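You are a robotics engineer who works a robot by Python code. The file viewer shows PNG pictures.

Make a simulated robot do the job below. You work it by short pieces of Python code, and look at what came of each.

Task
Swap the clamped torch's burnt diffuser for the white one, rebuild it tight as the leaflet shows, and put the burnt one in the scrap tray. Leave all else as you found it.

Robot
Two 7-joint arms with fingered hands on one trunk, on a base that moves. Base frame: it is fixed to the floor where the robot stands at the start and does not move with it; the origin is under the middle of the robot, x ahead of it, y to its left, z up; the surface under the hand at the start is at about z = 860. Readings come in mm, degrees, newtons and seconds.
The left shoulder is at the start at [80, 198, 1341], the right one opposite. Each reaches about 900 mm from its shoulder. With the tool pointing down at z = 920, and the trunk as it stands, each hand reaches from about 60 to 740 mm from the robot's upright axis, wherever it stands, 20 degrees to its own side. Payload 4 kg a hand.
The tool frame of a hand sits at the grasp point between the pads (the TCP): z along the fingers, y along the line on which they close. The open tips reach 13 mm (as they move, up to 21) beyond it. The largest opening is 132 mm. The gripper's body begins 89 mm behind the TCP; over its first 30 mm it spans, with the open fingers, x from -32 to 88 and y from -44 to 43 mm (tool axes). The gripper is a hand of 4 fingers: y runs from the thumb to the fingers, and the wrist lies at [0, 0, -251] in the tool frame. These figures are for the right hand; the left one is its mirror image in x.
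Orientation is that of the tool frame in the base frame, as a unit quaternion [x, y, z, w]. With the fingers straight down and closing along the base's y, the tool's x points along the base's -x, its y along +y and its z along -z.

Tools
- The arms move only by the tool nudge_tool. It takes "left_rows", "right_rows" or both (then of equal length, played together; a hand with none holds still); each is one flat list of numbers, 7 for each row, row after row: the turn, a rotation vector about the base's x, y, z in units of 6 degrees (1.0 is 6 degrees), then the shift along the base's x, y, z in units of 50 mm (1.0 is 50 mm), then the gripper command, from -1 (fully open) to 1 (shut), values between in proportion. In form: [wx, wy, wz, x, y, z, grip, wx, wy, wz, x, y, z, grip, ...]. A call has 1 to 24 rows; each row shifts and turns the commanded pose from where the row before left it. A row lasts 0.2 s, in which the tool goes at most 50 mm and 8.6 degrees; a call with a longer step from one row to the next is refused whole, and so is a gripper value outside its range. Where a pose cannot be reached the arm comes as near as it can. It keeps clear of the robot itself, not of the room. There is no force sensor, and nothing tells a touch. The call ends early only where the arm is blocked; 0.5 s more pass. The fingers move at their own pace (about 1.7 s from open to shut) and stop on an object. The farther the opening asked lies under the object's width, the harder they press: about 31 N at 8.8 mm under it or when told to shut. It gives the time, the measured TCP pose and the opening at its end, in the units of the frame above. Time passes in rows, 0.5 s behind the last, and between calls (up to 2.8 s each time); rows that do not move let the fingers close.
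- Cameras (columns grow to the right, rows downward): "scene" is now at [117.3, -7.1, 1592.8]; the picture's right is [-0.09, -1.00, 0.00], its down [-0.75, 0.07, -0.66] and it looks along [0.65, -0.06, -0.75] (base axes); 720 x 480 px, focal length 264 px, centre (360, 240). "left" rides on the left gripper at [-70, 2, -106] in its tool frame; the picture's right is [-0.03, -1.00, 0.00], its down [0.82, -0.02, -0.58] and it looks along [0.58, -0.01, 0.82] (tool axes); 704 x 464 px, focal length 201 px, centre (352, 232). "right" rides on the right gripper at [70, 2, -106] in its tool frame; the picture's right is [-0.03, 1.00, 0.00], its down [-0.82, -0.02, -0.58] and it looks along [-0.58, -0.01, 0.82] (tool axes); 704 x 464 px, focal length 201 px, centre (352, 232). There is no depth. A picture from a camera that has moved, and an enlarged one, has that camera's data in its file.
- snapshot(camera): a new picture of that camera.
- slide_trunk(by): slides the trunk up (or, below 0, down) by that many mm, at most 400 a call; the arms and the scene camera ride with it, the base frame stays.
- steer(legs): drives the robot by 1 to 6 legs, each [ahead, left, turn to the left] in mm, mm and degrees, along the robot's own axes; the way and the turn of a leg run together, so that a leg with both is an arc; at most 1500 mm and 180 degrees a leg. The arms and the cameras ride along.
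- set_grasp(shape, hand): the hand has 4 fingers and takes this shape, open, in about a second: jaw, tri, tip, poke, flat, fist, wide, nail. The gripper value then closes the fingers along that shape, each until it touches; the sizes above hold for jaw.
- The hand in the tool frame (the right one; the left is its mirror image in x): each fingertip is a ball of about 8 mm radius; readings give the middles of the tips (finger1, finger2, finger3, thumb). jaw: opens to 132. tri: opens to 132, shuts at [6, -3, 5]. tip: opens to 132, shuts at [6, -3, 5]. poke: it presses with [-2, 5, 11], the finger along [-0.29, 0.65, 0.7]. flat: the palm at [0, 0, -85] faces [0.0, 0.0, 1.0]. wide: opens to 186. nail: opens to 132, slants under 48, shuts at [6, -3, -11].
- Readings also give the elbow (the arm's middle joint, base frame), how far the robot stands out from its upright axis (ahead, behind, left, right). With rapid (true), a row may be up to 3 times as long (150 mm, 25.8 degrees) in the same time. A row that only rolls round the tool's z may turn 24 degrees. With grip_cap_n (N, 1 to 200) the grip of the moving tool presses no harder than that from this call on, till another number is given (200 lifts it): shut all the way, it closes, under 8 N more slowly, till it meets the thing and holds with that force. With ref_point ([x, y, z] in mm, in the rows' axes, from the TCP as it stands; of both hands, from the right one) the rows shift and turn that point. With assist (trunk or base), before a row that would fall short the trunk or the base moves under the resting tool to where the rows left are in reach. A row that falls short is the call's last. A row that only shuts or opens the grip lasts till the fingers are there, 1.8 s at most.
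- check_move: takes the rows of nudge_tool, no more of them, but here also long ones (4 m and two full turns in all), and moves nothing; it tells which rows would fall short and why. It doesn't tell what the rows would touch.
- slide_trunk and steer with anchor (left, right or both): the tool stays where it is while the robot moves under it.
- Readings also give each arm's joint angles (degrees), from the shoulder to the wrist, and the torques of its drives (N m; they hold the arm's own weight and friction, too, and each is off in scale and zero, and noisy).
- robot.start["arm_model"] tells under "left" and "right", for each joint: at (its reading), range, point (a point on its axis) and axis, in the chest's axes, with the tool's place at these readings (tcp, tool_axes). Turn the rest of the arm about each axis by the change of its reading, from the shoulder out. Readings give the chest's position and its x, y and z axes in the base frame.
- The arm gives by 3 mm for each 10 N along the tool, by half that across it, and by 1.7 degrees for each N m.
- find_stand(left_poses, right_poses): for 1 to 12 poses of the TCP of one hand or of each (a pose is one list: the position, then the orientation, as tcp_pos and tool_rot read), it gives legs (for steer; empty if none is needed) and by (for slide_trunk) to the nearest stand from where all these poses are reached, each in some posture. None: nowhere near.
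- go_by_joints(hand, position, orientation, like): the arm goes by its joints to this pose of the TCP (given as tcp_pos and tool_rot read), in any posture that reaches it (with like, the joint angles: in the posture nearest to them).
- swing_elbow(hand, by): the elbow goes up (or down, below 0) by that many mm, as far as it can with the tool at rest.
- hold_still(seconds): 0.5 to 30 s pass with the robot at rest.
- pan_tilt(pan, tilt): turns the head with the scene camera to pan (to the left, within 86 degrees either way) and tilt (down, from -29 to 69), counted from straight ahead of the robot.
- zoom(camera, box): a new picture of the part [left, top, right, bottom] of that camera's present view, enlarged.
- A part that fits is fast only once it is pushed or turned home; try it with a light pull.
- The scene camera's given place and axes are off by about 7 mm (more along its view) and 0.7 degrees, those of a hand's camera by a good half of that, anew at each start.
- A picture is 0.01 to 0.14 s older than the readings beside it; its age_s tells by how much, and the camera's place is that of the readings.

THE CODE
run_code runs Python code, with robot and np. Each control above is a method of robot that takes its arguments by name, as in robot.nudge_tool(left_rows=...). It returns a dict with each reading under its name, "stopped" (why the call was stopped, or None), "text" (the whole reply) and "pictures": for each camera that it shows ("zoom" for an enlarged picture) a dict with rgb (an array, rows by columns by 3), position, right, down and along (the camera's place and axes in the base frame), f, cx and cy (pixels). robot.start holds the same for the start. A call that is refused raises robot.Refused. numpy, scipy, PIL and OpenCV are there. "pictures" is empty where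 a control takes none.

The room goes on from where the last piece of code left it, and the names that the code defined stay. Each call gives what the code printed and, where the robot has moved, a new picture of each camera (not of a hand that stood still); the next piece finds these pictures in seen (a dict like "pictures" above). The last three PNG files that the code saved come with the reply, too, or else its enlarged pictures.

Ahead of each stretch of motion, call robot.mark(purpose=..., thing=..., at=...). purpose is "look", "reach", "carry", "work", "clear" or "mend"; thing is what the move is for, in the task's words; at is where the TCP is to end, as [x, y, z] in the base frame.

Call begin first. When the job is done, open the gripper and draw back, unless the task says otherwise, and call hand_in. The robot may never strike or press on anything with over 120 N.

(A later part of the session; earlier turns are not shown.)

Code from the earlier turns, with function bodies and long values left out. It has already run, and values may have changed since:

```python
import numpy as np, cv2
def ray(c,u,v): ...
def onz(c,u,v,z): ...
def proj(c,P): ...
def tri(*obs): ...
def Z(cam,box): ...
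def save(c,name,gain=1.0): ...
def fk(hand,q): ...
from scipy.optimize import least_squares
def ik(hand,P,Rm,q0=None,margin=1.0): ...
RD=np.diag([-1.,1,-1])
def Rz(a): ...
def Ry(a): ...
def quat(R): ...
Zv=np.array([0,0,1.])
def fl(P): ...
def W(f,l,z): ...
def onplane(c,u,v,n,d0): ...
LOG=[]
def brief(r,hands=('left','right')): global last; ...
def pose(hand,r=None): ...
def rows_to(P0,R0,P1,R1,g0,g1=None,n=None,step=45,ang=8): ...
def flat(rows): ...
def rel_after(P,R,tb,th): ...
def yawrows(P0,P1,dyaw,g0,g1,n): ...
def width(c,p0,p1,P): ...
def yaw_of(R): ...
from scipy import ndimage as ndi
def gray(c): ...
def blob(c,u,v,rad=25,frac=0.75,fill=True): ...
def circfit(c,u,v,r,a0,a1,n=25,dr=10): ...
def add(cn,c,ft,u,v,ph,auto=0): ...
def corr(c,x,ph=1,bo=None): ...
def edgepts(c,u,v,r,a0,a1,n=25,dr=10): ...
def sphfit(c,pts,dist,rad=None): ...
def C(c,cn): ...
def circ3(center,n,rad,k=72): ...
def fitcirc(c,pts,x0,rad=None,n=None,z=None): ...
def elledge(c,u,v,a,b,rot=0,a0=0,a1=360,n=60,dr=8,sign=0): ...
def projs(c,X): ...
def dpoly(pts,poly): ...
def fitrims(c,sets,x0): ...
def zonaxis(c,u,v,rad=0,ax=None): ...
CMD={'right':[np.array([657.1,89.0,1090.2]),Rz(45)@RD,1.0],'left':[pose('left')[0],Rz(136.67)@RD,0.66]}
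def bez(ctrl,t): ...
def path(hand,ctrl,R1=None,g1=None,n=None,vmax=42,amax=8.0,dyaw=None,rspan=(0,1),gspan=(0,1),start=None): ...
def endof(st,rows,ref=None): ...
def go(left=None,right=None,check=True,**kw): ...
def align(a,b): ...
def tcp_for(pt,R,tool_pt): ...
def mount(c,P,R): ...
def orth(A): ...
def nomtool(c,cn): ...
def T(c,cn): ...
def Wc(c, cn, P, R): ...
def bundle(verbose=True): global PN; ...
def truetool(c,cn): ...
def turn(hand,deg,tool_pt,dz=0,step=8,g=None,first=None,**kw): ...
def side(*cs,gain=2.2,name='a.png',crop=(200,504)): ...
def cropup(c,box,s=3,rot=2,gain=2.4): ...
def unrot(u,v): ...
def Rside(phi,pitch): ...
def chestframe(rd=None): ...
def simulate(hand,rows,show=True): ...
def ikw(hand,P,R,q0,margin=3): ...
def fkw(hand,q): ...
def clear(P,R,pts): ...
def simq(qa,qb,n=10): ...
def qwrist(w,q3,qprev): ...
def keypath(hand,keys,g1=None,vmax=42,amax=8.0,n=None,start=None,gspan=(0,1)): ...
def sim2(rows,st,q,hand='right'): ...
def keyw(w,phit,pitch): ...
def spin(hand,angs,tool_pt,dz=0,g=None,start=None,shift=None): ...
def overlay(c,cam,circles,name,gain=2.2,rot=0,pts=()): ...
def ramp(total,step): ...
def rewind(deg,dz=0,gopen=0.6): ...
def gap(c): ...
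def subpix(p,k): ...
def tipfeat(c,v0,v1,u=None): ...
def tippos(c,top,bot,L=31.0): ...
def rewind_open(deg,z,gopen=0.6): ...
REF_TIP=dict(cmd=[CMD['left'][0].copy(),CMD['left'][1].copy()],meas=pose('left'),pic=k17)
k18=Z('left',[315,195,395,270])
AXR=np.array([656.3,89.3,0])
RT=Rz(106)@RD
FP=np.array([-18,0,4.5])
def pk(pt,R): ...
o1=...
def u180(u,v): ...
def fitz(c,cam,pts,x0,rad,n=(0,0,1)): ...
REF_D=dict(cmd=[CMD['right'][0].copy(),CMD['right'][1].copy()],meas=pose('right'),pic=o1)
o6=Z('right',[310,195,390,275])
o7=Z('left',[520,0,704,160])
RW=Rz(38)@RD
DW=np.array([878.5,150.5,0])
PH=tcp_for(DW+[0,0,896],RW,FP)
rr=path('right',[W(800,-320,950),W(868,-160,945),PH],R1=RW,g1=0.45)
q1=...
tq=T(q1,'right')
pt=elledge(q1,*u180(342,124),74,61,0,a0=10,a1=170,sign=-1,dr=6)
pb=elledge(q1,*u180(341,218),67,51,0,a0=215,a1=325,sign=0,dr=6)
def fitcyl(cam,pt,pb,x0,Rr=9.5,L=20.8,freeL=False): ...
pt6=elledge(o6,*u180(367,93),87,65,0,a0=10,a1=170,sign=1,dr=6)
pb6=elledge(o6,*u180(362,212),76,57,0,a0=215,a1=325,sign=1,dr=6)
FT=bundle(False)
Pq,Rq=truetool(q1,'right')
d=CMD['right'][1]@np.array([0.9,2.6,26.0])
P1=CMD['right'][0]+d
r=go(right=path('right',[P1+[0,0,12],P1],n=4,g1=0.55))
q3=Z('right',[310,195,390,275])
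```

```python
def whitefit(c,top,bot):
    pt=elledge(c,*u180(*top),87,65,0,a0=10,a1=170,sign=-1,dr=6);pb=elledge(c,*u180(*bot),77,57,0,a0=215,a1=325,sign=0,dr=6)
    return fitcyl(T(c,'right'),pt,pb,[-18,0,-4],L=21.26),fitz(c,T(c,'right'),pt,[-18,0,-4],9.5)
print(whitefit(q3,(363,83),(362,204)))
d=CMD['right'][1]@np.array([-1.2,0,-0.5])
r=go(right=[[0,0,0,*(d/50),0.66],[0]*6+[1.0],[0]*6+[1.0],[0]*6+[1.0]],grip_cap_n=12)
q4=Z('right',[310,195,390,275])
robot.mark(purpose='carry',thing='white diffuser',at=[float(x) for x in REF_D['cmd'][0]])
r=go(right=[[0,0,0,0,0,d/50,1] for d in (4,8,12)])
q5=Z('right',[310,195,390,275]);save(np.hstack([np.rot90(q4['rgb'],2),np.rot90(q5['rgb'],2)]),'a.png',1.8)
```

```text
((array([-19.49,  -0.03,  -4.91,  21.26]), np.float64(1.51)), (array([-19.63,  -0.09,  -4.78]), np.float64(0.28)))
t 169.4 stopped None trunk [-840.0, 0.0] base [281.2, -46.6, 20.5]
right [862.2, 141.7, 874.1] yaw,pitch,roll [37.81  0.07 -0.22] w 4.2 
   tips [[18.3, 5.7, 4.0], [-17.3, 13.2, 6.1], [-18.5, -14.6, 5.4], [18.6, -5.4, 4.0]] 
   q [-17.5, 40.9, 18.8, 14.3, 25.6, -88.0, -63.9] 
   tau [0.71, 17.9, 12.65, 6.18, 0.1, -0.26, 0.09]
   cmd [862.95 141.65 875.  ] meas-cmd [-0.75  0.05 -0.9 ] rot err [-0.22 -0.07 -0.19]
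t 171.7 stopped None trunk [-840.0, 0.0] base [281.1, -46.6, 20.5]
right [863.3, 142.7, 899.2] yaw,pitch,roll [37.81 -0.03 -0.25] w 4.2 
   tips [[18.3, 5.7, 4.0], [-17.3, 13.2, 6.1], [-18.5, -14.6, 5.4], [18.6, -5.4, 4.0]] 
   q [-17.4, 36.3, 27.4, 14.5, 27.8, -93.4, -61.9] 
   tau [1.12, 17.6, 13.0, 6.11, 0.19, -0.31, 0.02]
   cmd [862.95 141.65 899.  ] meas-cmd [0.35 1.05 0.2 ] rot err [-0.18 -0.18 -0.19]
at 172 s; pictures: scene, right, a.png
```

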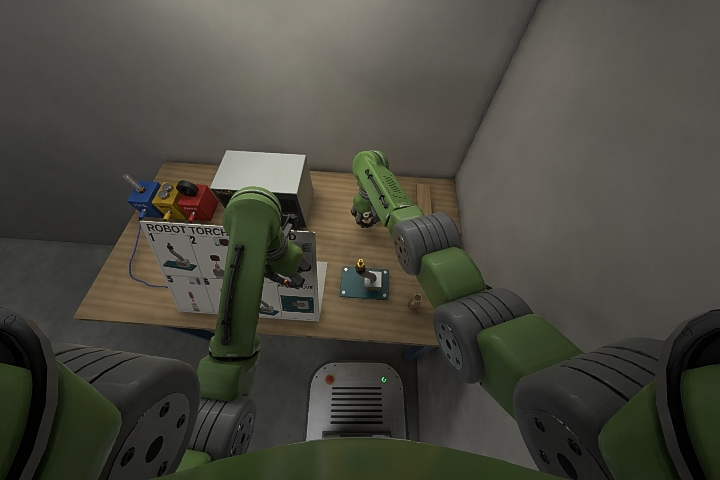

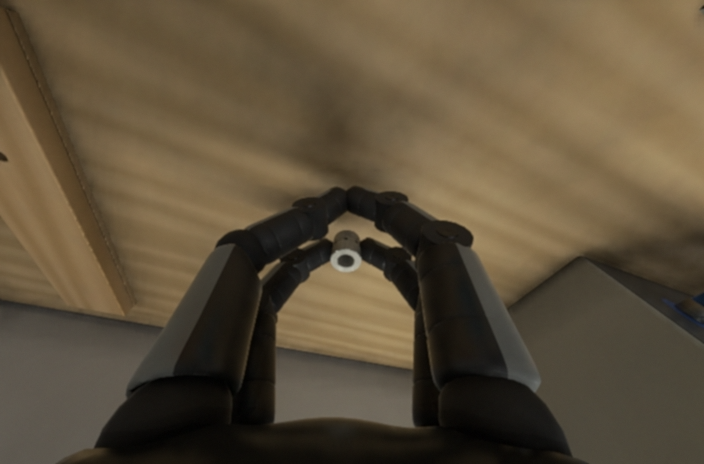

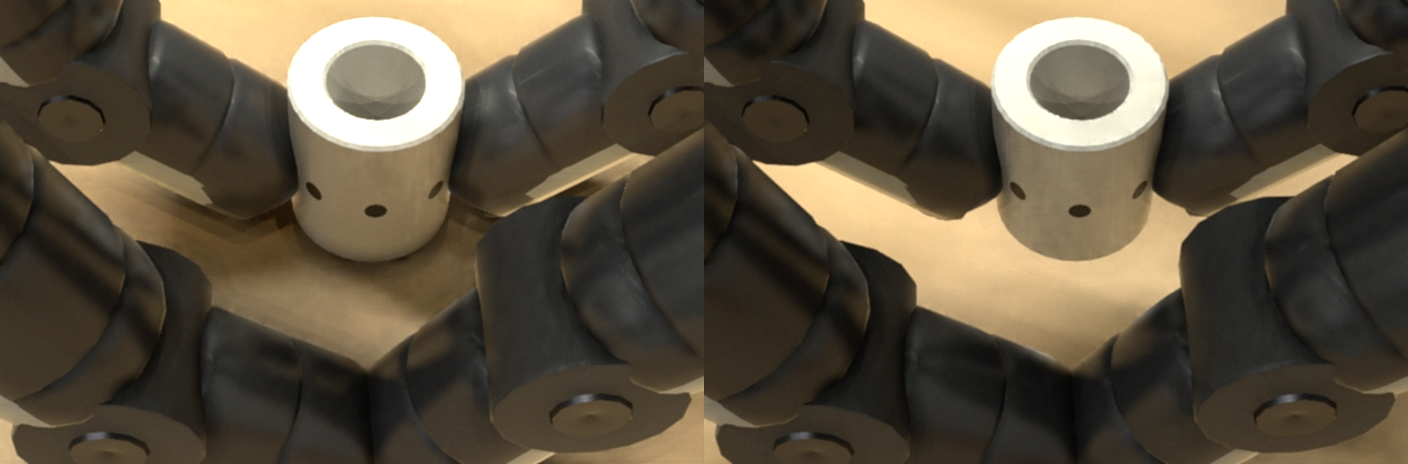

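```python
def fitcyl2(cam,pt,pb,x0,Rr=9.5,L=21.26):
    def f(q):
        n=np.array([q[3],q[4],1.]);n/=np.linalg.norm(n)
        return np.r_[dpoly(pt,projs(cam,circ3(q[:3],n,Rr,120))),dpoly(pb,projs(cam,circ3(q[:3]+n*L,n,Rr,120))),q[3:5]/0.05]
    s=least_squares(f,np.r_[x0,0,0],loss='soft_l1',x_scale=[1,1,1,.02,.02]);n=np.r_[s.x[3:5],1];n/=np.linalg.norm(n)
    return s.x[:3],s.x[:3]+n*L,np.degrees(s.x[3:5]),round(np.std(s.fun),2)
ptw=elledge(q5,*u180(375,83),88,66,0,a0=-10,a1=190,sign=-1,dr=5);pbw=elledge(q5,*u180(371,204),76,57,0,a0=200,a1=340,sign=1,dr=5)
pt6=elledge(o6,*u180(367,93),87,65,0,a0=10,a1=170,sign=1,dr=5);pb6=elledge(o6,*u180(362,212),76,57,0,a0=200,a1=250,sign=1,dr=5);pb6=np.r_[pb6,elledge(o6,*u180(362,212),76,57,0,a0=290,a1=340,sign=1,dr=5)]
fw=fitcyl2(T(q5,'right'),ptw,pbw,[-18,0,-4]);fb=fitcyl2(T(o6,'right'),pt6,pb6,[-18,0,-4]);print(fw,fb,sep='\n')
off=np.array([-0.9,-0.9,-0.5])
PHV=REF_D['above_cmd']-RT@off+[0,0,-3]
rr=path('right',[CMD['right'][0]+[0,0,150],W(740,-112,1075),PHV+[0,0,20],PHV],R1=RT,rspan=(0.1,0.85))
sim2(rr,CMD['right'],np.array(last['right_joint angles']))
```

```text
(array([-18.14,  -1.31,  -5.93]), array([-19.07,  -1.31,  15.31]), array([-2.52, -0.  ]), np.float64(0.75))
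(array([-18.14,  -0.4 ,  -4.63]), array([-18.55,  -0.25,  16.63]), array([-1.11,  0.4 ]), np.float64(0.65))
0 tcp [ 869. -100.  908.] wrist [ 869. -100. 1159.] q [-17.  35.  31.  14.  29. -96. -61.] 0.0 wall 96 torch 123 nozzle 215 zmin 894
1 tcp [ 867. -100.  930.] wrist [ 867. -100. 1181.] q [ -17.   32.   37.   15.   31. -101.  -59.] 0.0 wall 93 torch 121 nozzle 220 zmin 916
2 tcp [ 861. -101.  955.] wrist [ 861. -101. 1206.] q [ -18.   27.   45.   16.   34. -107.  -63.] 0.0 wall 89 torch 119 nozzle 228 zmin 941
3 tcp [ 851. -102.  978.] wrist [ 851. -102. 1230.] q [ -18.   23.   52.   18.   37. -112.  -67.] 0.0 wall 85 torch 117 nozzle 231 zmin 965
4 tcp [ 838. -103. 1000.] wrist [ 838. -103. 1251.] q [ -18.   17.   59.   20.   40. -118.  -71.] 0.0 wall 80 torch 113 nozzle 233 zmin 986
5 tcp [ 820. -104. 1019.] wrist [ 820. -104. 1270.] q [ -19.   12.   66.   22.   43. -124.  -75.] 0.0 wall 74 torch 100 nozzle 230 zmin 1005
6 tcp [ 800. -106. 1034.] wrist [ 800. -106. 1285.] q [ -20.    6.   73.   24.   46. -129.  -78.] 0.0 wall 67 torch 78 nozzle 216 zmin 1021
7 tcp [ 778. -107. 1046.] wrist [ 778. -107. 1298.] q [ -21.   -1.   79.   27.   49. -133.  -82.] 0.0 wall 59 torch 57 nozzle 203 zmin 1033
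8 tcp [ 754. -109. 1055.] wrist [ 754. -109. 1307.] q [ -22.   -8.   85.   30.   52. -137.  -85.] 0.0 wall 50 torch 40 nozzle 190 zmin 1042
9 tcp [ 729. -110. 1062.] wrist [ 729. -110. 1313.] q [ -23.  -15.   90.   34.   54. -140.  -89.] 0.0 wall 39 torch 28 nozzle 178 zmin 1048
10 tcp [ 704. -111. 1065.] wrist [ 704. -111. 1316.] q [ -25.  -23.   94.   39.   56. -142.  -93.] 0.0 wall 28 torch 12 nozzle 167 zmin 1051
11 tcp [ 678. -112. 1065.] wrist [ 678. -112. 1316.] q [ -27.  -29.   95.   46.   58. -145.  -91.] 0.0 wall 17 torch 15 nozzle 158 zmin 1051
12 tcp [ 659. -113. 1059.] wrist [ 659. -113. 1310.] q [ -28.  -34.   95.   51.   59. -146.  -89.] 0.0 wall 9 torch 33 nozzle 150 zmin 1045
13 tcp [ 655. -113. 1053.] wrist [ 655. -113. 1304.] q [ -28.  -35.   94.   53.   58. -145.  -89.] 0.0 wall 7 torch 35 nozzle 145 zmin 1039
at 172 s; pictures: none, as the robot has not moved
```

```python
for l in LOG:
    if 'stands out' in l and l['time_s']>17: print(l['time_s'],l['stands out'],l['right_joint angles'][:4],l['right_joint torques'][:2])
print(fl(np.array([281.2,-46.6,0])))
sn=seen['scene'];cs=C(sn,'scene')
zz=Z('scene',[420,120,540,400]);czz=C(zz,'scene');save(zz,'a.png',2.2)
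```

```text
17.1 [412.0, 275.0, 276.0, 275.0] [-4.7, -41.6, 44.1, 115.6] [0.57, 1.15]
19.6 [424.0, 275.0, 277.0, 325.0] [-31.5, -33.5, 74.3, 77.5] [1.04, 5.61]
20.1 [424.0, 275.0, 276.0, 325.0] [-31.5, -33.5, 74.3, 77.5] [0.65, 6.01]
21.5 [459.0, 275.0, 277.0, 309.0] [-30.9, -22.3, 65.4, 69.3] [0.55, 7.55]
24.2 [459.0, 275.0, 277.0, 309.0] [-30.6, -22.6, 65.6, 69.7] [1.01, 7.98]
25.5 [461.0, 275.0, 276.0, 311.0] [-30.6, -24.3, 72.5, 66.5] [0.81, 8.84]
27.5 [462.0, 275.0, 276.0, 316.0] [-30.7, -28.6, 90.6, 55.2] [0.47, 8.86]
30.1 [403.0, 275.0, 276.0, 275.0] [-0.9, -40.6, 50.2, 86.9] [0.4, 2.4]
31.0 [403.0, 275.0, 276.0, 275.0] [-0.6, -39.7, 48.6, 86.4] [0.9, 2.17]
33.9 [402.0, 275.0, 276.0, 275.0] [-0.8, -39.8, 48.5, 86.4] [0.69, 2.58]
38.5 [516.0, 275.0, 303.0, 309.0] [3.7, -59.2, 87.8, 84.2] [0.63, 2.4]
41.1 [513.0, 275.0, 302.0, 308.0] [3.6, -59.2, 87.8, 84.2] [0.63, 2.02]
44.1 [455.0, 275.0, 318.0, 309.0] [3.6, -58.3, 86.7, 85.0] [0.6, 2.49]
46.9 [628.0, 275.0, 304.0, 288.0] [-0.4, -26.3, 54.1, 79.6] [0.69, 6.63]
50.6 [679.0, 275.0, 304.0, 281.0] [3.8, -16.4, 43.5, 77.1] [0.22, 8.42]
55.3 [524.0, 275.0, 304.0, 313.0] [8.4, -6.9, 35.0, 50.9] [0.45, 9.05]
56.6 [524.0, 275.0, 304.0, 313.0] [8.3, -7.8, 37.6, 48.6] [0.62, 8.72]
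58.1 [523.0, 275.0, 304.0, 312.0] [8.2, -8.0, 38.0, 48.1] [1.34, 12.0]
61.3 [524.0, 275.0, 321.0, 312.0] [8.2, -9.0, 40.5, 46.0] [1.56, 12.1]
61.8 [524.0, 275.0, 321.0, 312.0] [8.2, -9.0, 40.6, 46.0] [1.76, 12.72]
67.1 [524.0, 275.0, 319.0, 312.0] [8.3, -11.1, 45.8, 42.6] [1.05, 11.71]
68.6 [523.0, 275.0, 316.0, 312.0] [8.2, -12.0, 47.4, 42.1] [1.17, 12.47]
74.9 [524.0, 275.0, 302.0, 312.0] [8.2, -11.0, 45.5, 43.1] [0.96, 12.47]
80.2 [523.0, 275.0, 315.0, 312.0] [8.3, -12.9, 52.0, 36.8] [-0.15, 11.97]
81.2 [523.0, 275.0, 314.0, 312.0] [8.2, -13.8, 54.4, 35.0] [0.59, 11.26]
85.5 [523.0, 275.0, 307.0, 312.0] [8.3, -12.4, 50.1, 38.4] [0.68, 12.42]
87.2 [523.0, 275.0, 307.0, 312.0] [8.2, -12.4, 50.1, 38.5] [0.64, 11.96]
92.5 [524.0, 275.0, 315.0, 312.0] [8.3, -13.9, 54.1, 35.5] [0.98, 11.9]
93.5 [524.0, 275.0, 314.0, 313.0] [8.3, -14.0, 54.2, 35.6] [1.31, 12.35]
97.8 [523.0, 275.0, 306.0, 313.0] [8.3, -12.5, 50.9, 37.3] [0.62, 12.36]
103.9 [523.0, 275.0, 306.0, 313.0] [8.3, -12.5, 50.9, 37.2] [0.45, 12.22]
110.4 [523.0, 275.0, 313.0, 313.0] [8.3, -13.6, 53.0, 36.9] [0.39, 12.3]
115.6 [523.0, 275.0, 312.0, 313.0] [8.3, -13.6, 53.0, 36.9] [0.45, 12.28]
122.0 [522.0, 275.0, 275.0, 312.0] [8.3, -13.2, 53.1, 35.3] [0.7, 9.1]
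125.3 [465.0, 275.0, 276.0, 318.0] [-28.5, -32.8, 85.1, 58.0] [0.4, 6.61]
132.5 [457.0, 275.0, 275.0, 318.0] [-28.5, -32.7, 85.0, 58.1] [0.61, 7.36]
135.5 [457.0, 275.0, 275.0, 319.0] [-28.3, -34.0, 91.3, 56.0] [0.23, 6.89]
142.5 [499.0, 275.0, 275.0, 318.0] [9.6, -29.4, 72.8, 49.4] [0.76, 7.51]
149.7 [497.0, 275.0, 275.0, 315.0] [9.3, -27.8, 69.8, 46.5] [0.44, 6.34]
152.4 [498.0, 275.0, 275.0, 319.0] [9.5, -31.3, 76.7, 48.3] [0.94, 7.33]
158.3 [677.0, 275.0, 275.0, 282.0] [-17.1, 36.4, 27.5, 14.7] [1.04, 17.65]
164.0 [673.0, 275.0, 276.0, 282.0] [-17.4, 40.4, 19.3, 14.4] [0.9, 18.08]
169.4 [674.0, 275.0, 276.0, 282.0] [-17.5, 40.9, 18.8, 14.3] [0.71, 17.9]
171.7 [675.0, 275.0, 276.0, 282.0] [-17.4, 36.3, 27.4, 14.5] [1.12, 17.6]
[ 257.68 -121.85    0.  ]
at 174 s; pictures: a.png
```

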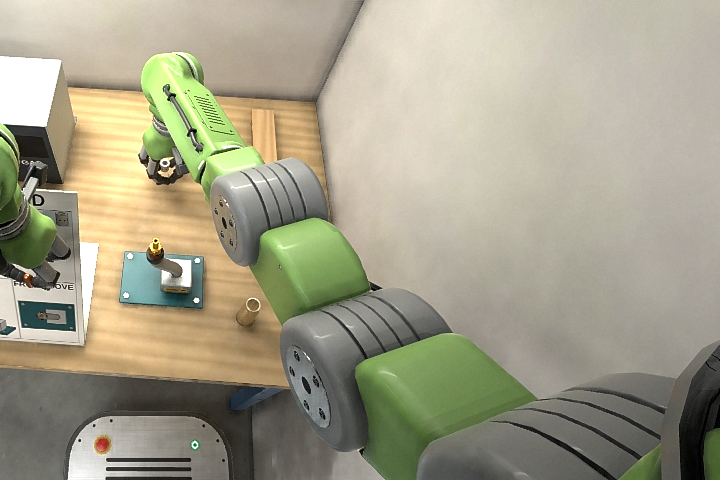

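```python
print('wall at floor',fl(onz(czz,252,420,0)),fl(onz(czz,255,478,0)),'table corner',fl(onz(czz,316,102,857)))
off=np.array([-0.6,-1.0,-1.2])
PHV=REF_D['above_cmd']-RT@off+[0,0,-3]
rr=path('right',[CMD['right'][0]+[0,0,150],W(740,-112,1075),PHV+[0,0,20],PHV],R1=RT,rspan=(0.1,0.85))
r=go(right=rr);print(r['stands out'])
q6=Z('right',[310,195,390,275]);save(np.hstack([np.rot90(q6['rgb'],2),np.rot90(o6['rgb'],2)]),'a.png',1.9)
q7=Z('left',[520,0,704,160]);save(np.hstack([q7['rgb'],o7['rgb']]),'b.png',2.0)
```

```text
wall at floor [ 505.44 -443.26    0.  ] [ 340.11 -449.31    0.  ] table corner [1121.75 -432.99  857.  ]
t 180.1 stopped None trunk [-840.0, 0.0] base [281.2, -46.6, 20.5]
right [660.2, 71.6, 1051.5] yaw,pitch,roll [106.1   -0.16  -0.02] w 4.2 
   tips [[18.3, 5.7, 4.0], [-17.3, 13.2, 6.1], [-18.5, -14.6, 5.4], [18.6, -5.4, 4.0]] 
   q [-28.4, -37.2, 95.2, 51.8, 55.0, -141.3, -92.2] 
   tau [0.95, 7.15, 12.95, 6.22, 0.19, -0.3, 0.13]
   cmd [ 660.47   71.14 1052.  ] meas-cmd [-0.27  0.46 -0.5 ] rot err [0.16 0.02 0.1 ]
[457.0, 275.0, 275.0, 323.0]
at 182 s; pictures: scene, right, a.png, b.png
```

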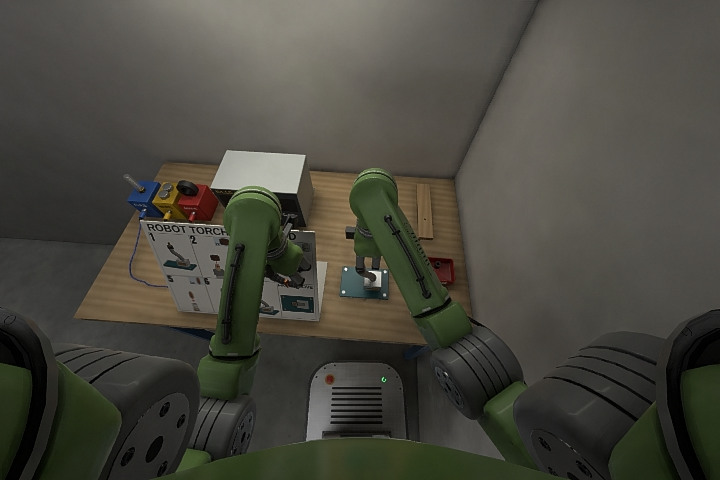

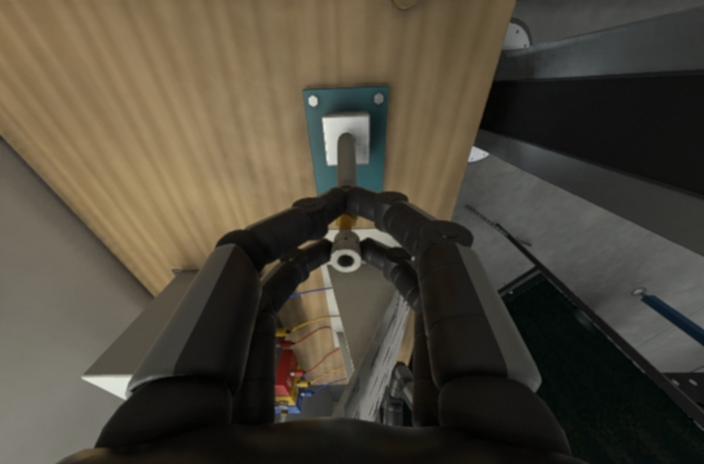

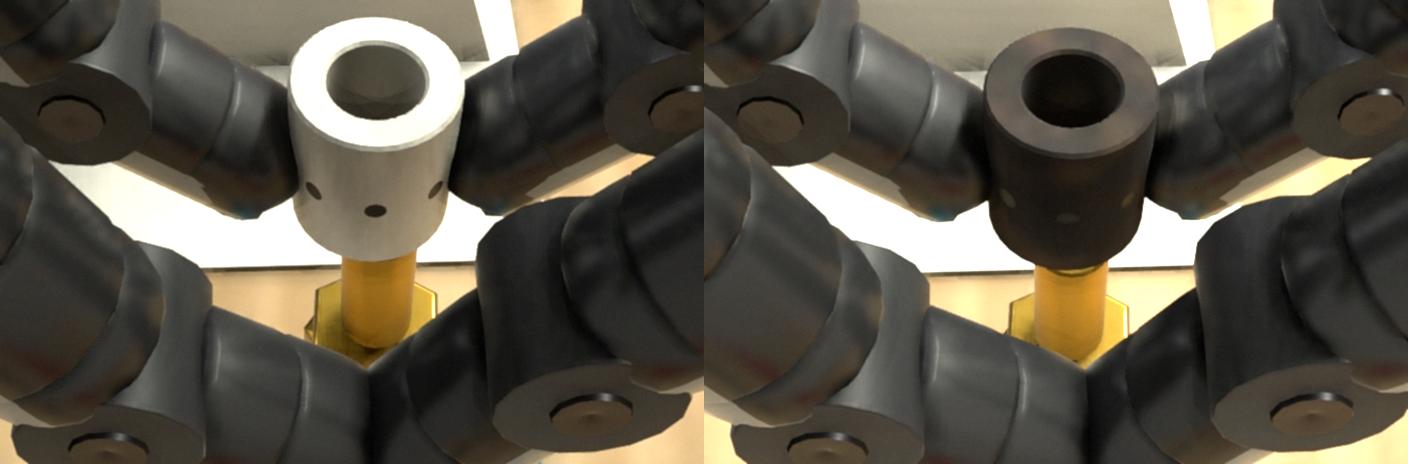

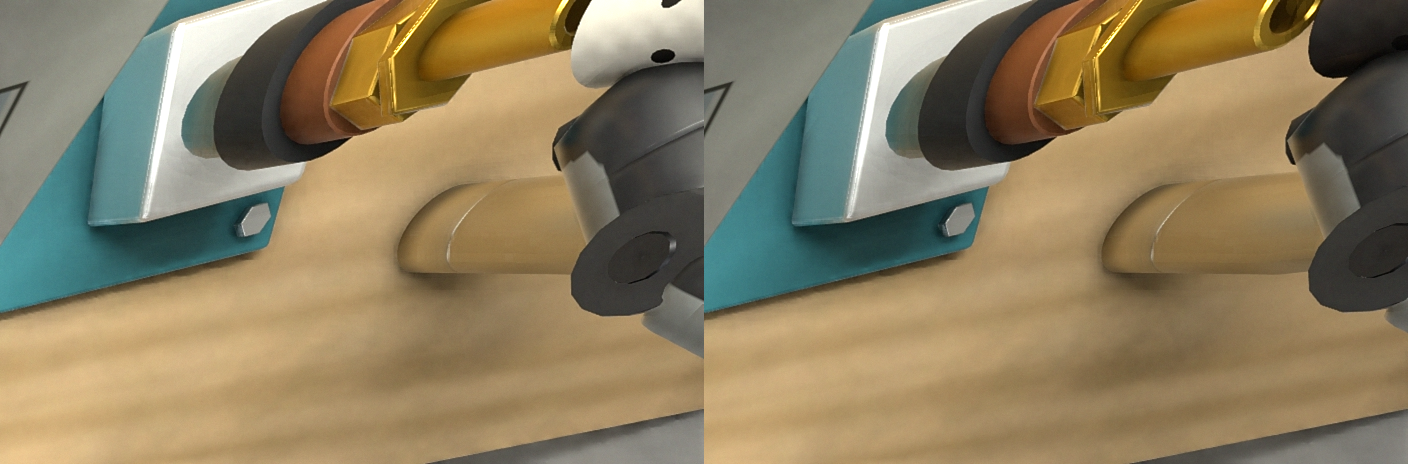

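```python
q8=Z('left',[590,0,704,75]);q9=Z('right',[315,200,385,255])
Pl,Rl=CMD['left'][0]+[0.3,0,1.8],pose('left')[1]
camL=Wc(q8,'left',Pl,Rl)
Pr,Rr=CMD['right'][0],CMD['right'][1]
camR=Wc(q9,'right',Pr,Rr)
Db=Pr+Rr@np.array([-19.07,-1.31,15.31])
circ=[((*AXR[:2],1031.3),Zv,4.9),((*AXR[:2],1009.3),Zv,4.9),(Db,Zv,9.5)]
overlay(q8,camL,circ,'a.png',1.7);overlay(q9,camR,circ,'b.png',2.0,2);print(Db)
```

```text
[ 656.47   89.84 1036.69]
at 184 s; pictures: a.png, b.png
```

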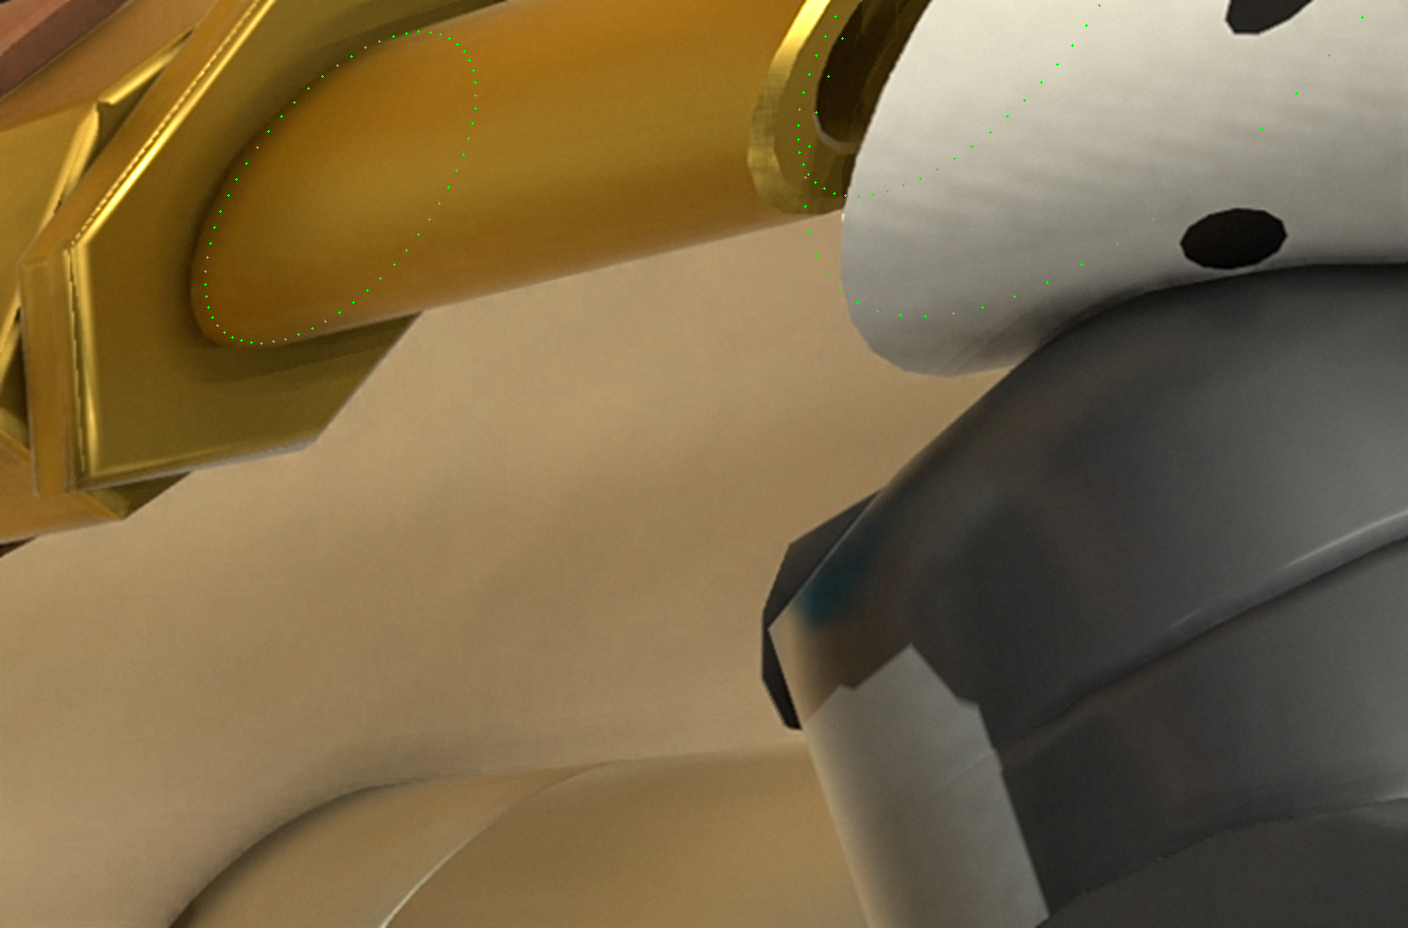

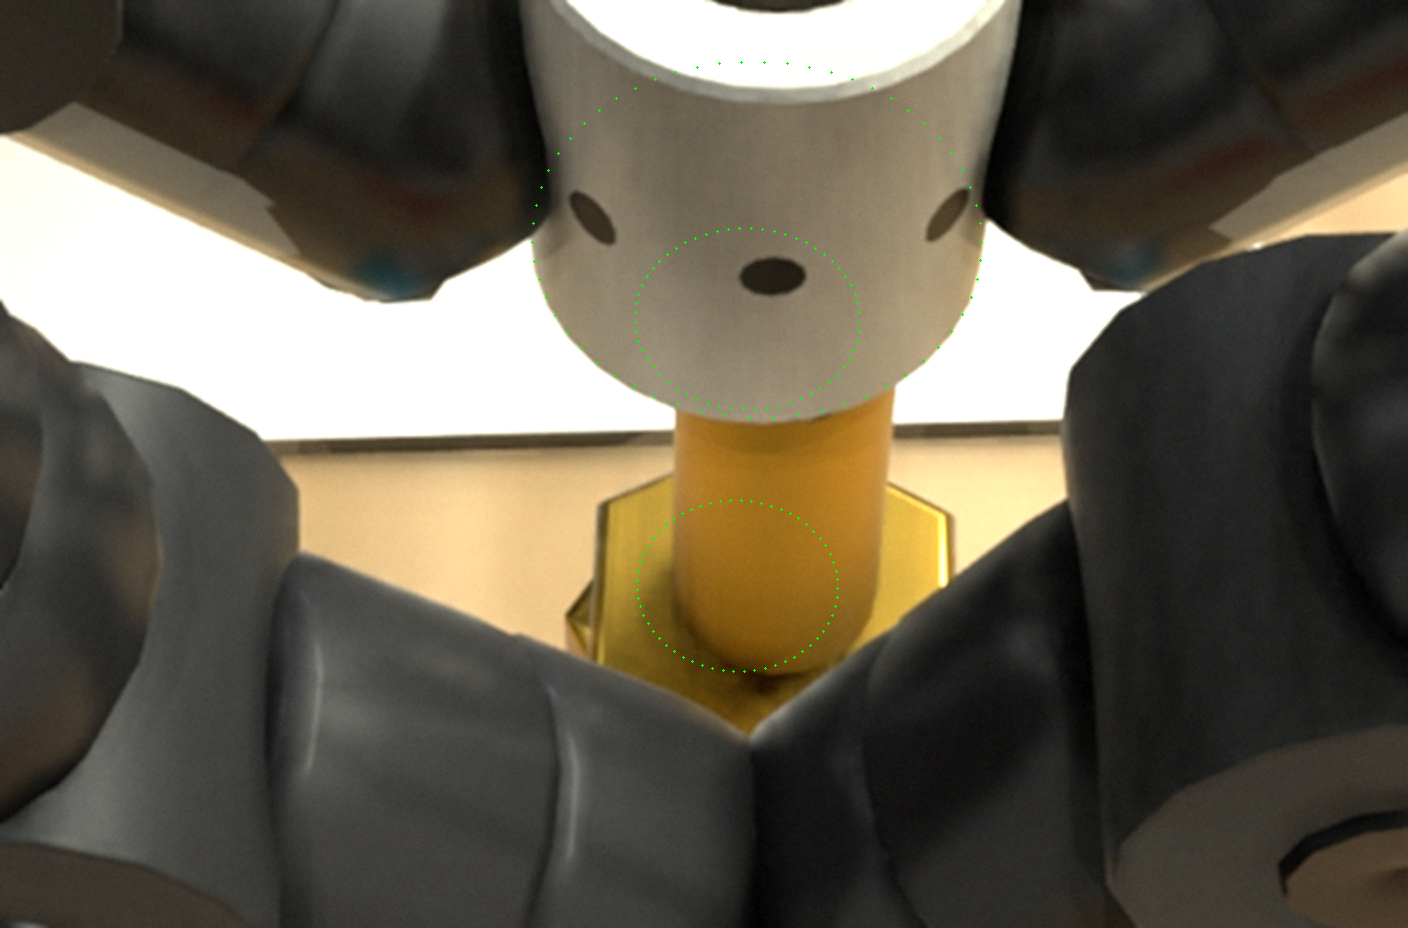

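```python
d=RT@np.array([0,-1.7,0])
r=go(right=[[0,0,0,*(d*0.6/50+[0,0,-2/50]),1],[0,0,0,*(d*0.4/50+[0,0,-2/50]),1]])
q10=Z('left',[590,0,704,75]);q11=Z('right',[315,200,385,255])
save(np.hstack([np.rot90(q11['rgb'],2),q10['rgb']]),'a.png',1.8)
def stemoff(c,vrow):
    a=np.rot90(c['rgb'],2).astype(float);y=ndi.gaussian_filter1d((a[vrow-3:vrow+4,:,0]-a[vrow-3:vrow+4,:,2]).mean(0),1);g=np.gradient(y)
    l=np.argmax(g[300:370])+300;r=np.argmin(g[400:470])+400;return subpix(g,l),subpix(g,r),(subpix(g,l)+subpix(g,r))/2
print(stemoff(q9,212),stemoff(q11,208))
```

```text
t 187.7 stopped None trunk [-836.0, 4.0] base [281.2, -46.6, 20.5]
right [661.8, 71.8, 1047.7] yaw,pitch,roll [106.01  -0.02   0.16] w 4.2 
   tips [[18.3, 5.7, 4.0], [-17.3, 13.2, 6.1], [-18.5, -14.6, 5.4], [18.6, -5.4, 4.0]] 
   q [-28.3, -35.6, 93.6, 52.1, 55.7, -142.2, -91.4] 
   tau [0.24, 7.53, 12.81, 6.39, 0.03, -0.14, 0.04]
   cmd [ 662.1    71.61 1048.  ] meas-cmd [-0.3   0.19 -0.3 ] rot err [-0.02  0.16  0.01]
(np.float64(338.0301813393682), np.float64(446.0679613322246), np.float64(392.0490713357964)) (np.float64(310.73534931464224), np.float64(421.30721572163907), np.float64(366.02128251814065))
at 189 s; pictures: scene, right, a.png
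```

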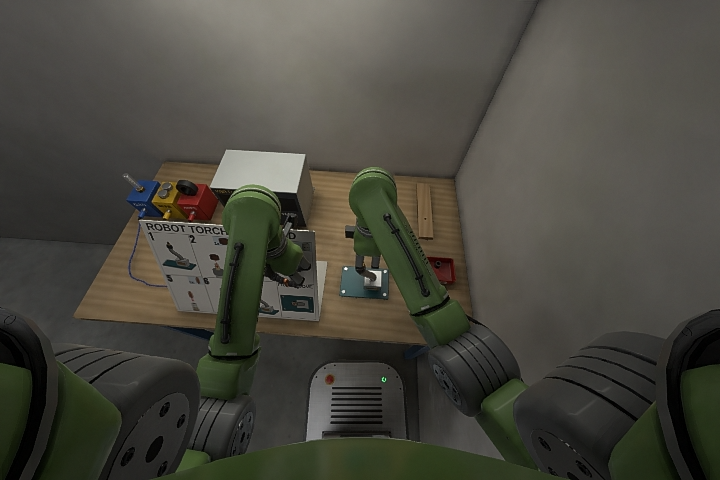

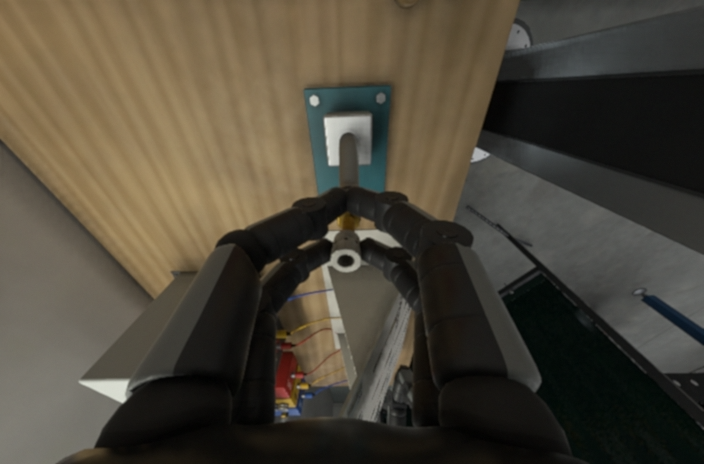

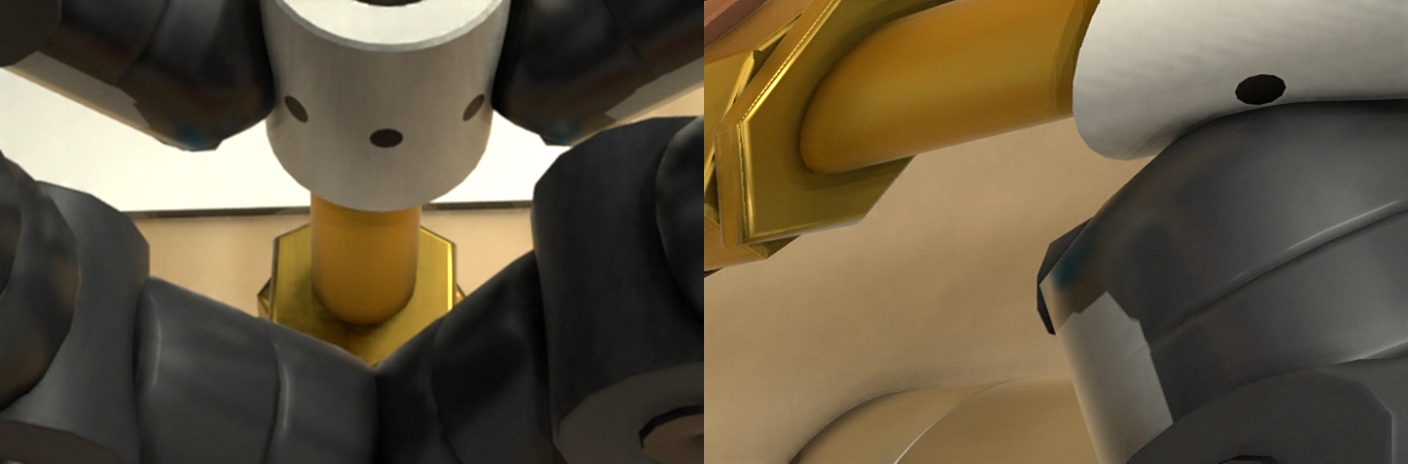

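```python
d=RT@np.array([0,0.6,0])
r=go(right=[[0,0,0,*(d/50+[0,0,-1.5/50]),1],[0,0,0,0,0,-2/50,1],[0,0,0,0,0,-2.5/50,1],[0,0,0,0,0,-3/50,1]])
q12=Z('left',[560,0,704,95]);q13=Z('right',[310,195,390,275])
save(np.hstack([np.rot90(q13['rgb'],2),q12['rgb']]),'a.png',1.8)
```

```text
t 192.5 stopped None trunk [-836.0, 4.0] base [281.2, -46.6, 20.5]
right [660.3, 72.8, 1039.3] yaw,pitch,roll [106.01  -0.02   0.16] w 4.2 
   tips [[18.3, 5.7, 4.0], [-17.3, 13.2, 6.1], [-18.5, -14.6, 5.4], [18.6, -5.4, 4.0]] 
   q [-28.3, -34.5, 89.7, 55.0, 55.9, -142.5, -91.3] 
   tau [0.9, 6.86, 13.9, 5.84, -0.24, -0.21, 0.03]
   cmd [ 661.52   71.45 1039.  ] meas-cmd [-1.22  1.35  0.3 ] rot err [-0.02  0.16  0.01]
at 194 s; pictures: scene, right, a.png
```

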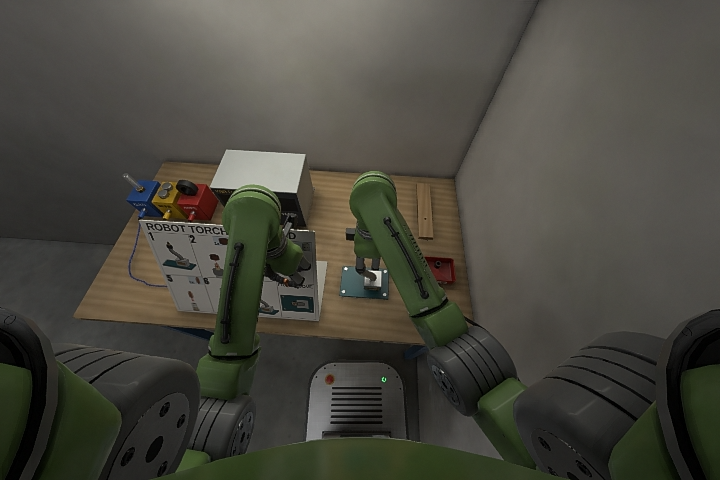

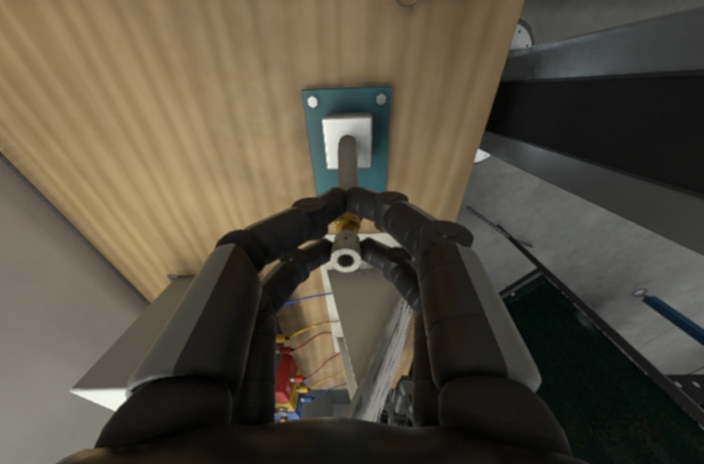

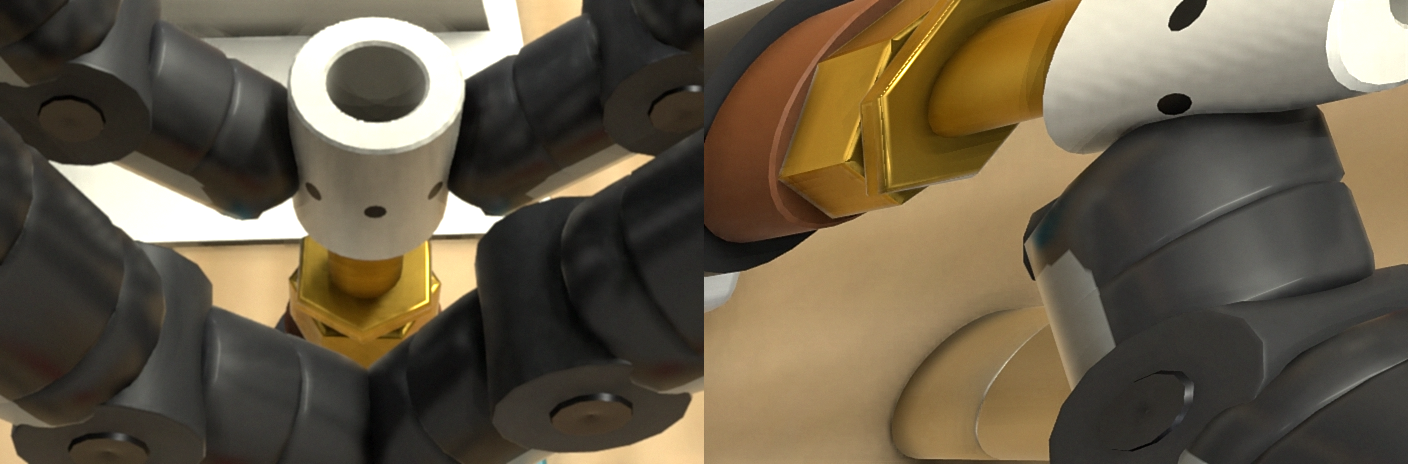

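```python
r=go(right=[[0,0,0,0,0,-d/50,1] for d in (3,4.5,4.5,3,1.7)])
q14=Z('left',[560,0,704,95]);q15=Z('right',[310,195,390,275])
save(np.hstack([np.rot90(q15['rgb'],2),q14['rgb']]),'a.png',1.8)
```

```text
t 197.4 stopped None trunk [-836.0, 4.0] base [281.2, -46.6, 20.5]
right [660.2, 72.4, 1023.4] yaw,pitch,roll [106.01  -0.11   0.23] w 4.2 
   tips [[18.3, 5.7, 4.0], [-17.3, 13.2, 6.1], [-18.5, -14.6, 5.4], [18.6, -5.4, 4.0]] 
   q [-28.3, -33.8, 86.3, 56.3, 53.8, -139.7, -93.3] 
   tau [0.89, 7.03, 12.5, 6.33, 0.04, -0.25, 0.08]
   cmd [ 661.52   71.45 1022.3 ] meas-cmd [-1.32  0.95  1.1 ] rot err [0.05 0.25 0.01]
at 199 s; pictures: scene, right, a.png
```

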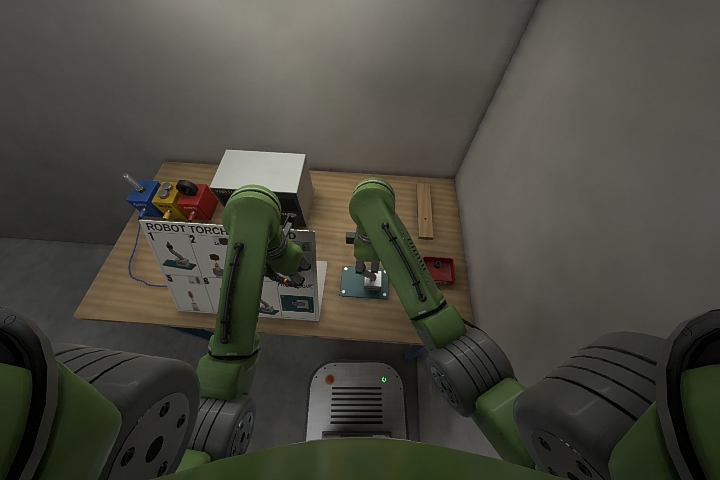

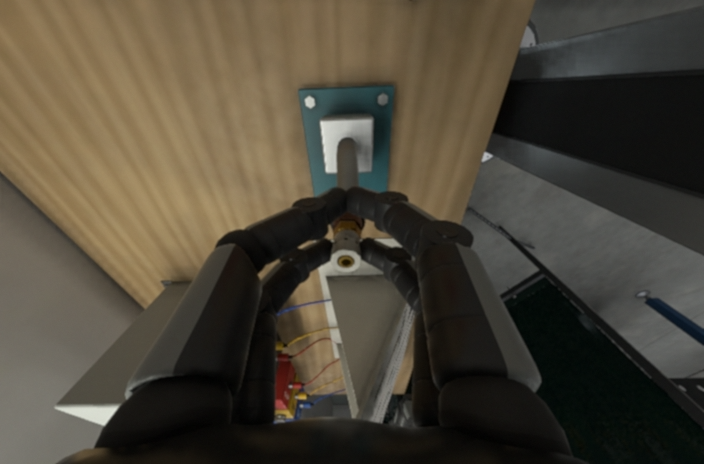

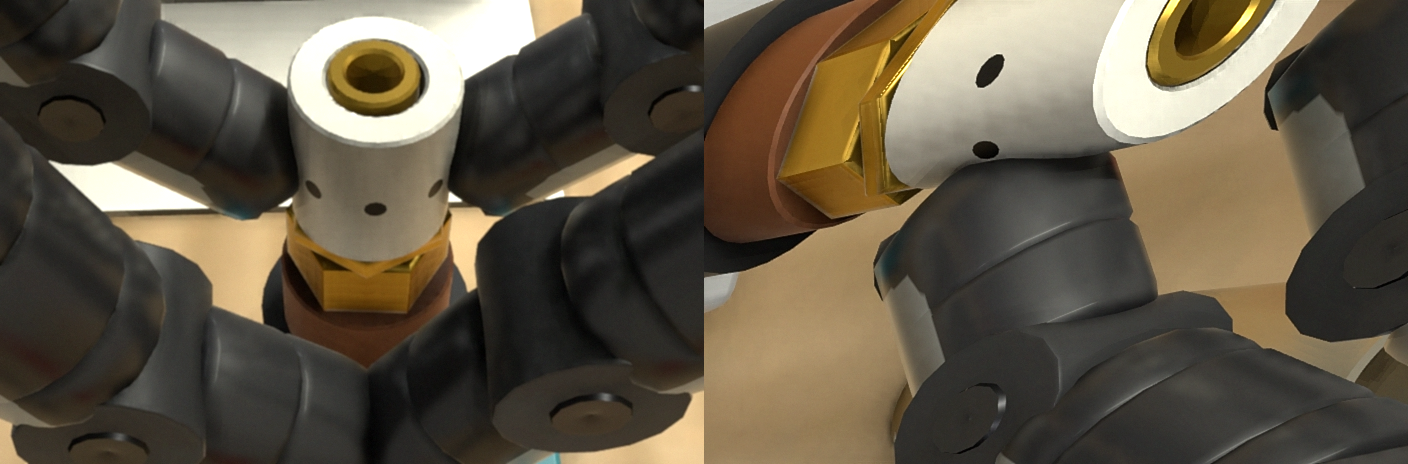

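```python
robot.mark(purpose='clear',thing='white diffuser',at=[float(x) for x in W(625,-303,1040)])
r=go(right=[[0,0,0,0,0,0.5/50,0.75],[0]*6+[0.45]],grip_cap_n=200)
rr=path('right',[W(657,-180,1030),W(625,-303,1040)],R1=Rz(97)@RD,g1=0.3,n=8)
PHT=REF_TIP['cmd'][0]+[0,0,11.5]
lr=[[0]*6+[1.0]]*4+path('left',[W(585,-90,1068),PHT],n=9)
robot.mark(purpose='carry',thing='contact tip of the torch',at=[float(x) for x in REF_TIP['cmd'][0]])
r=go(left=lr,right=rr)
s1=Z('left',[315,195,395,270]);s2=Z('right',[320,345,390,425]);s3=Z('scene',[335,235,395,285])
save(np.hstack([s1['rgb'][:,150:550],k18['rgb'][:,150:550]]),'a.png',2.0);save(np.rot90(s2['rgb'],2),'b.png',2.0);save(s3,'c.png',1.8)
```

```text
t 201.4 stopped None trunk [-836.0, 4.0] base [281.2, -46.6, 20.5]
right [660.2, 72.3, 1023.4] yaw,pitch,roll [106.01  -0.11   0.23] w 35.6 
   tips [[17.8, 26.5, 5.7], [-18.2, 26.4, 5.2], [-17.9, -26.0, 5.0], [18.1, -27.0, 4.7]] 
   q [-28.3, -33.8, 86.3, 56.4, 53.8, -139.7, -93.3] 
   tau [0.76, 6.97, 12.57, 6.3, 0.11, -0.25, 0.09]
   cmd [ 661.52   71.45 1022.8 ] meas-cmd [-1.32  0.85  0.6 ] rot err [0.05 0.25 0.01]
t 205.9 stopped None trunk [-840.0, 0.0] base [281.2, -46.6, 20.5]
left [675.0, 89.9, 1068.2] yaw,pitch,roll [ 2.86 -0.11 -0.12] w 15.2 
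   tips [[-18.3, 3.0, -0.8], [18.4, 11.0, 3.5], [18.2, -10.5, 3.1], [-17.9, -6.5, 0.9]] 
   q [-31.8, -23.0, 89.4, 46.6, 60.5, -148.2, 164.4] 
   tau [0.54, 9.69, 12.21, 7.33, -0.12, -0.18, -0.08]
right [683.7, -119.5, 1041.2] yaw,pitch,roll [97.22  0.01 -0.16] w 45.1 
   tips [[18.6, 31.2, 5.5], [-17.7, 30.0, 4.9], [-17.7, -30.9, 4.7], [18.0, -31.0, 4.3]] 
   q [2.9, -58.6, 90.5, 80.0, 58.4, -145.8, -111.0] 
   tau [0.13, 2.55, 11.09, 6.64, 0.19, -0.29, 0.1]
   cmd [ 673.82   91.03 1066.  ] meas-cmd [ 1.18 -1.13  2.2 ] rot err [-0.11 -0.12 -0.14]
   cmd [ 684.1  -120.18 1040.  ] meas-cmd [-0.4   0.68  1.2 ] rot err [ 0.01 -0.16  0.22]
at 208 s; pictures: scene, right, left, a.png, b.png, c.png
```

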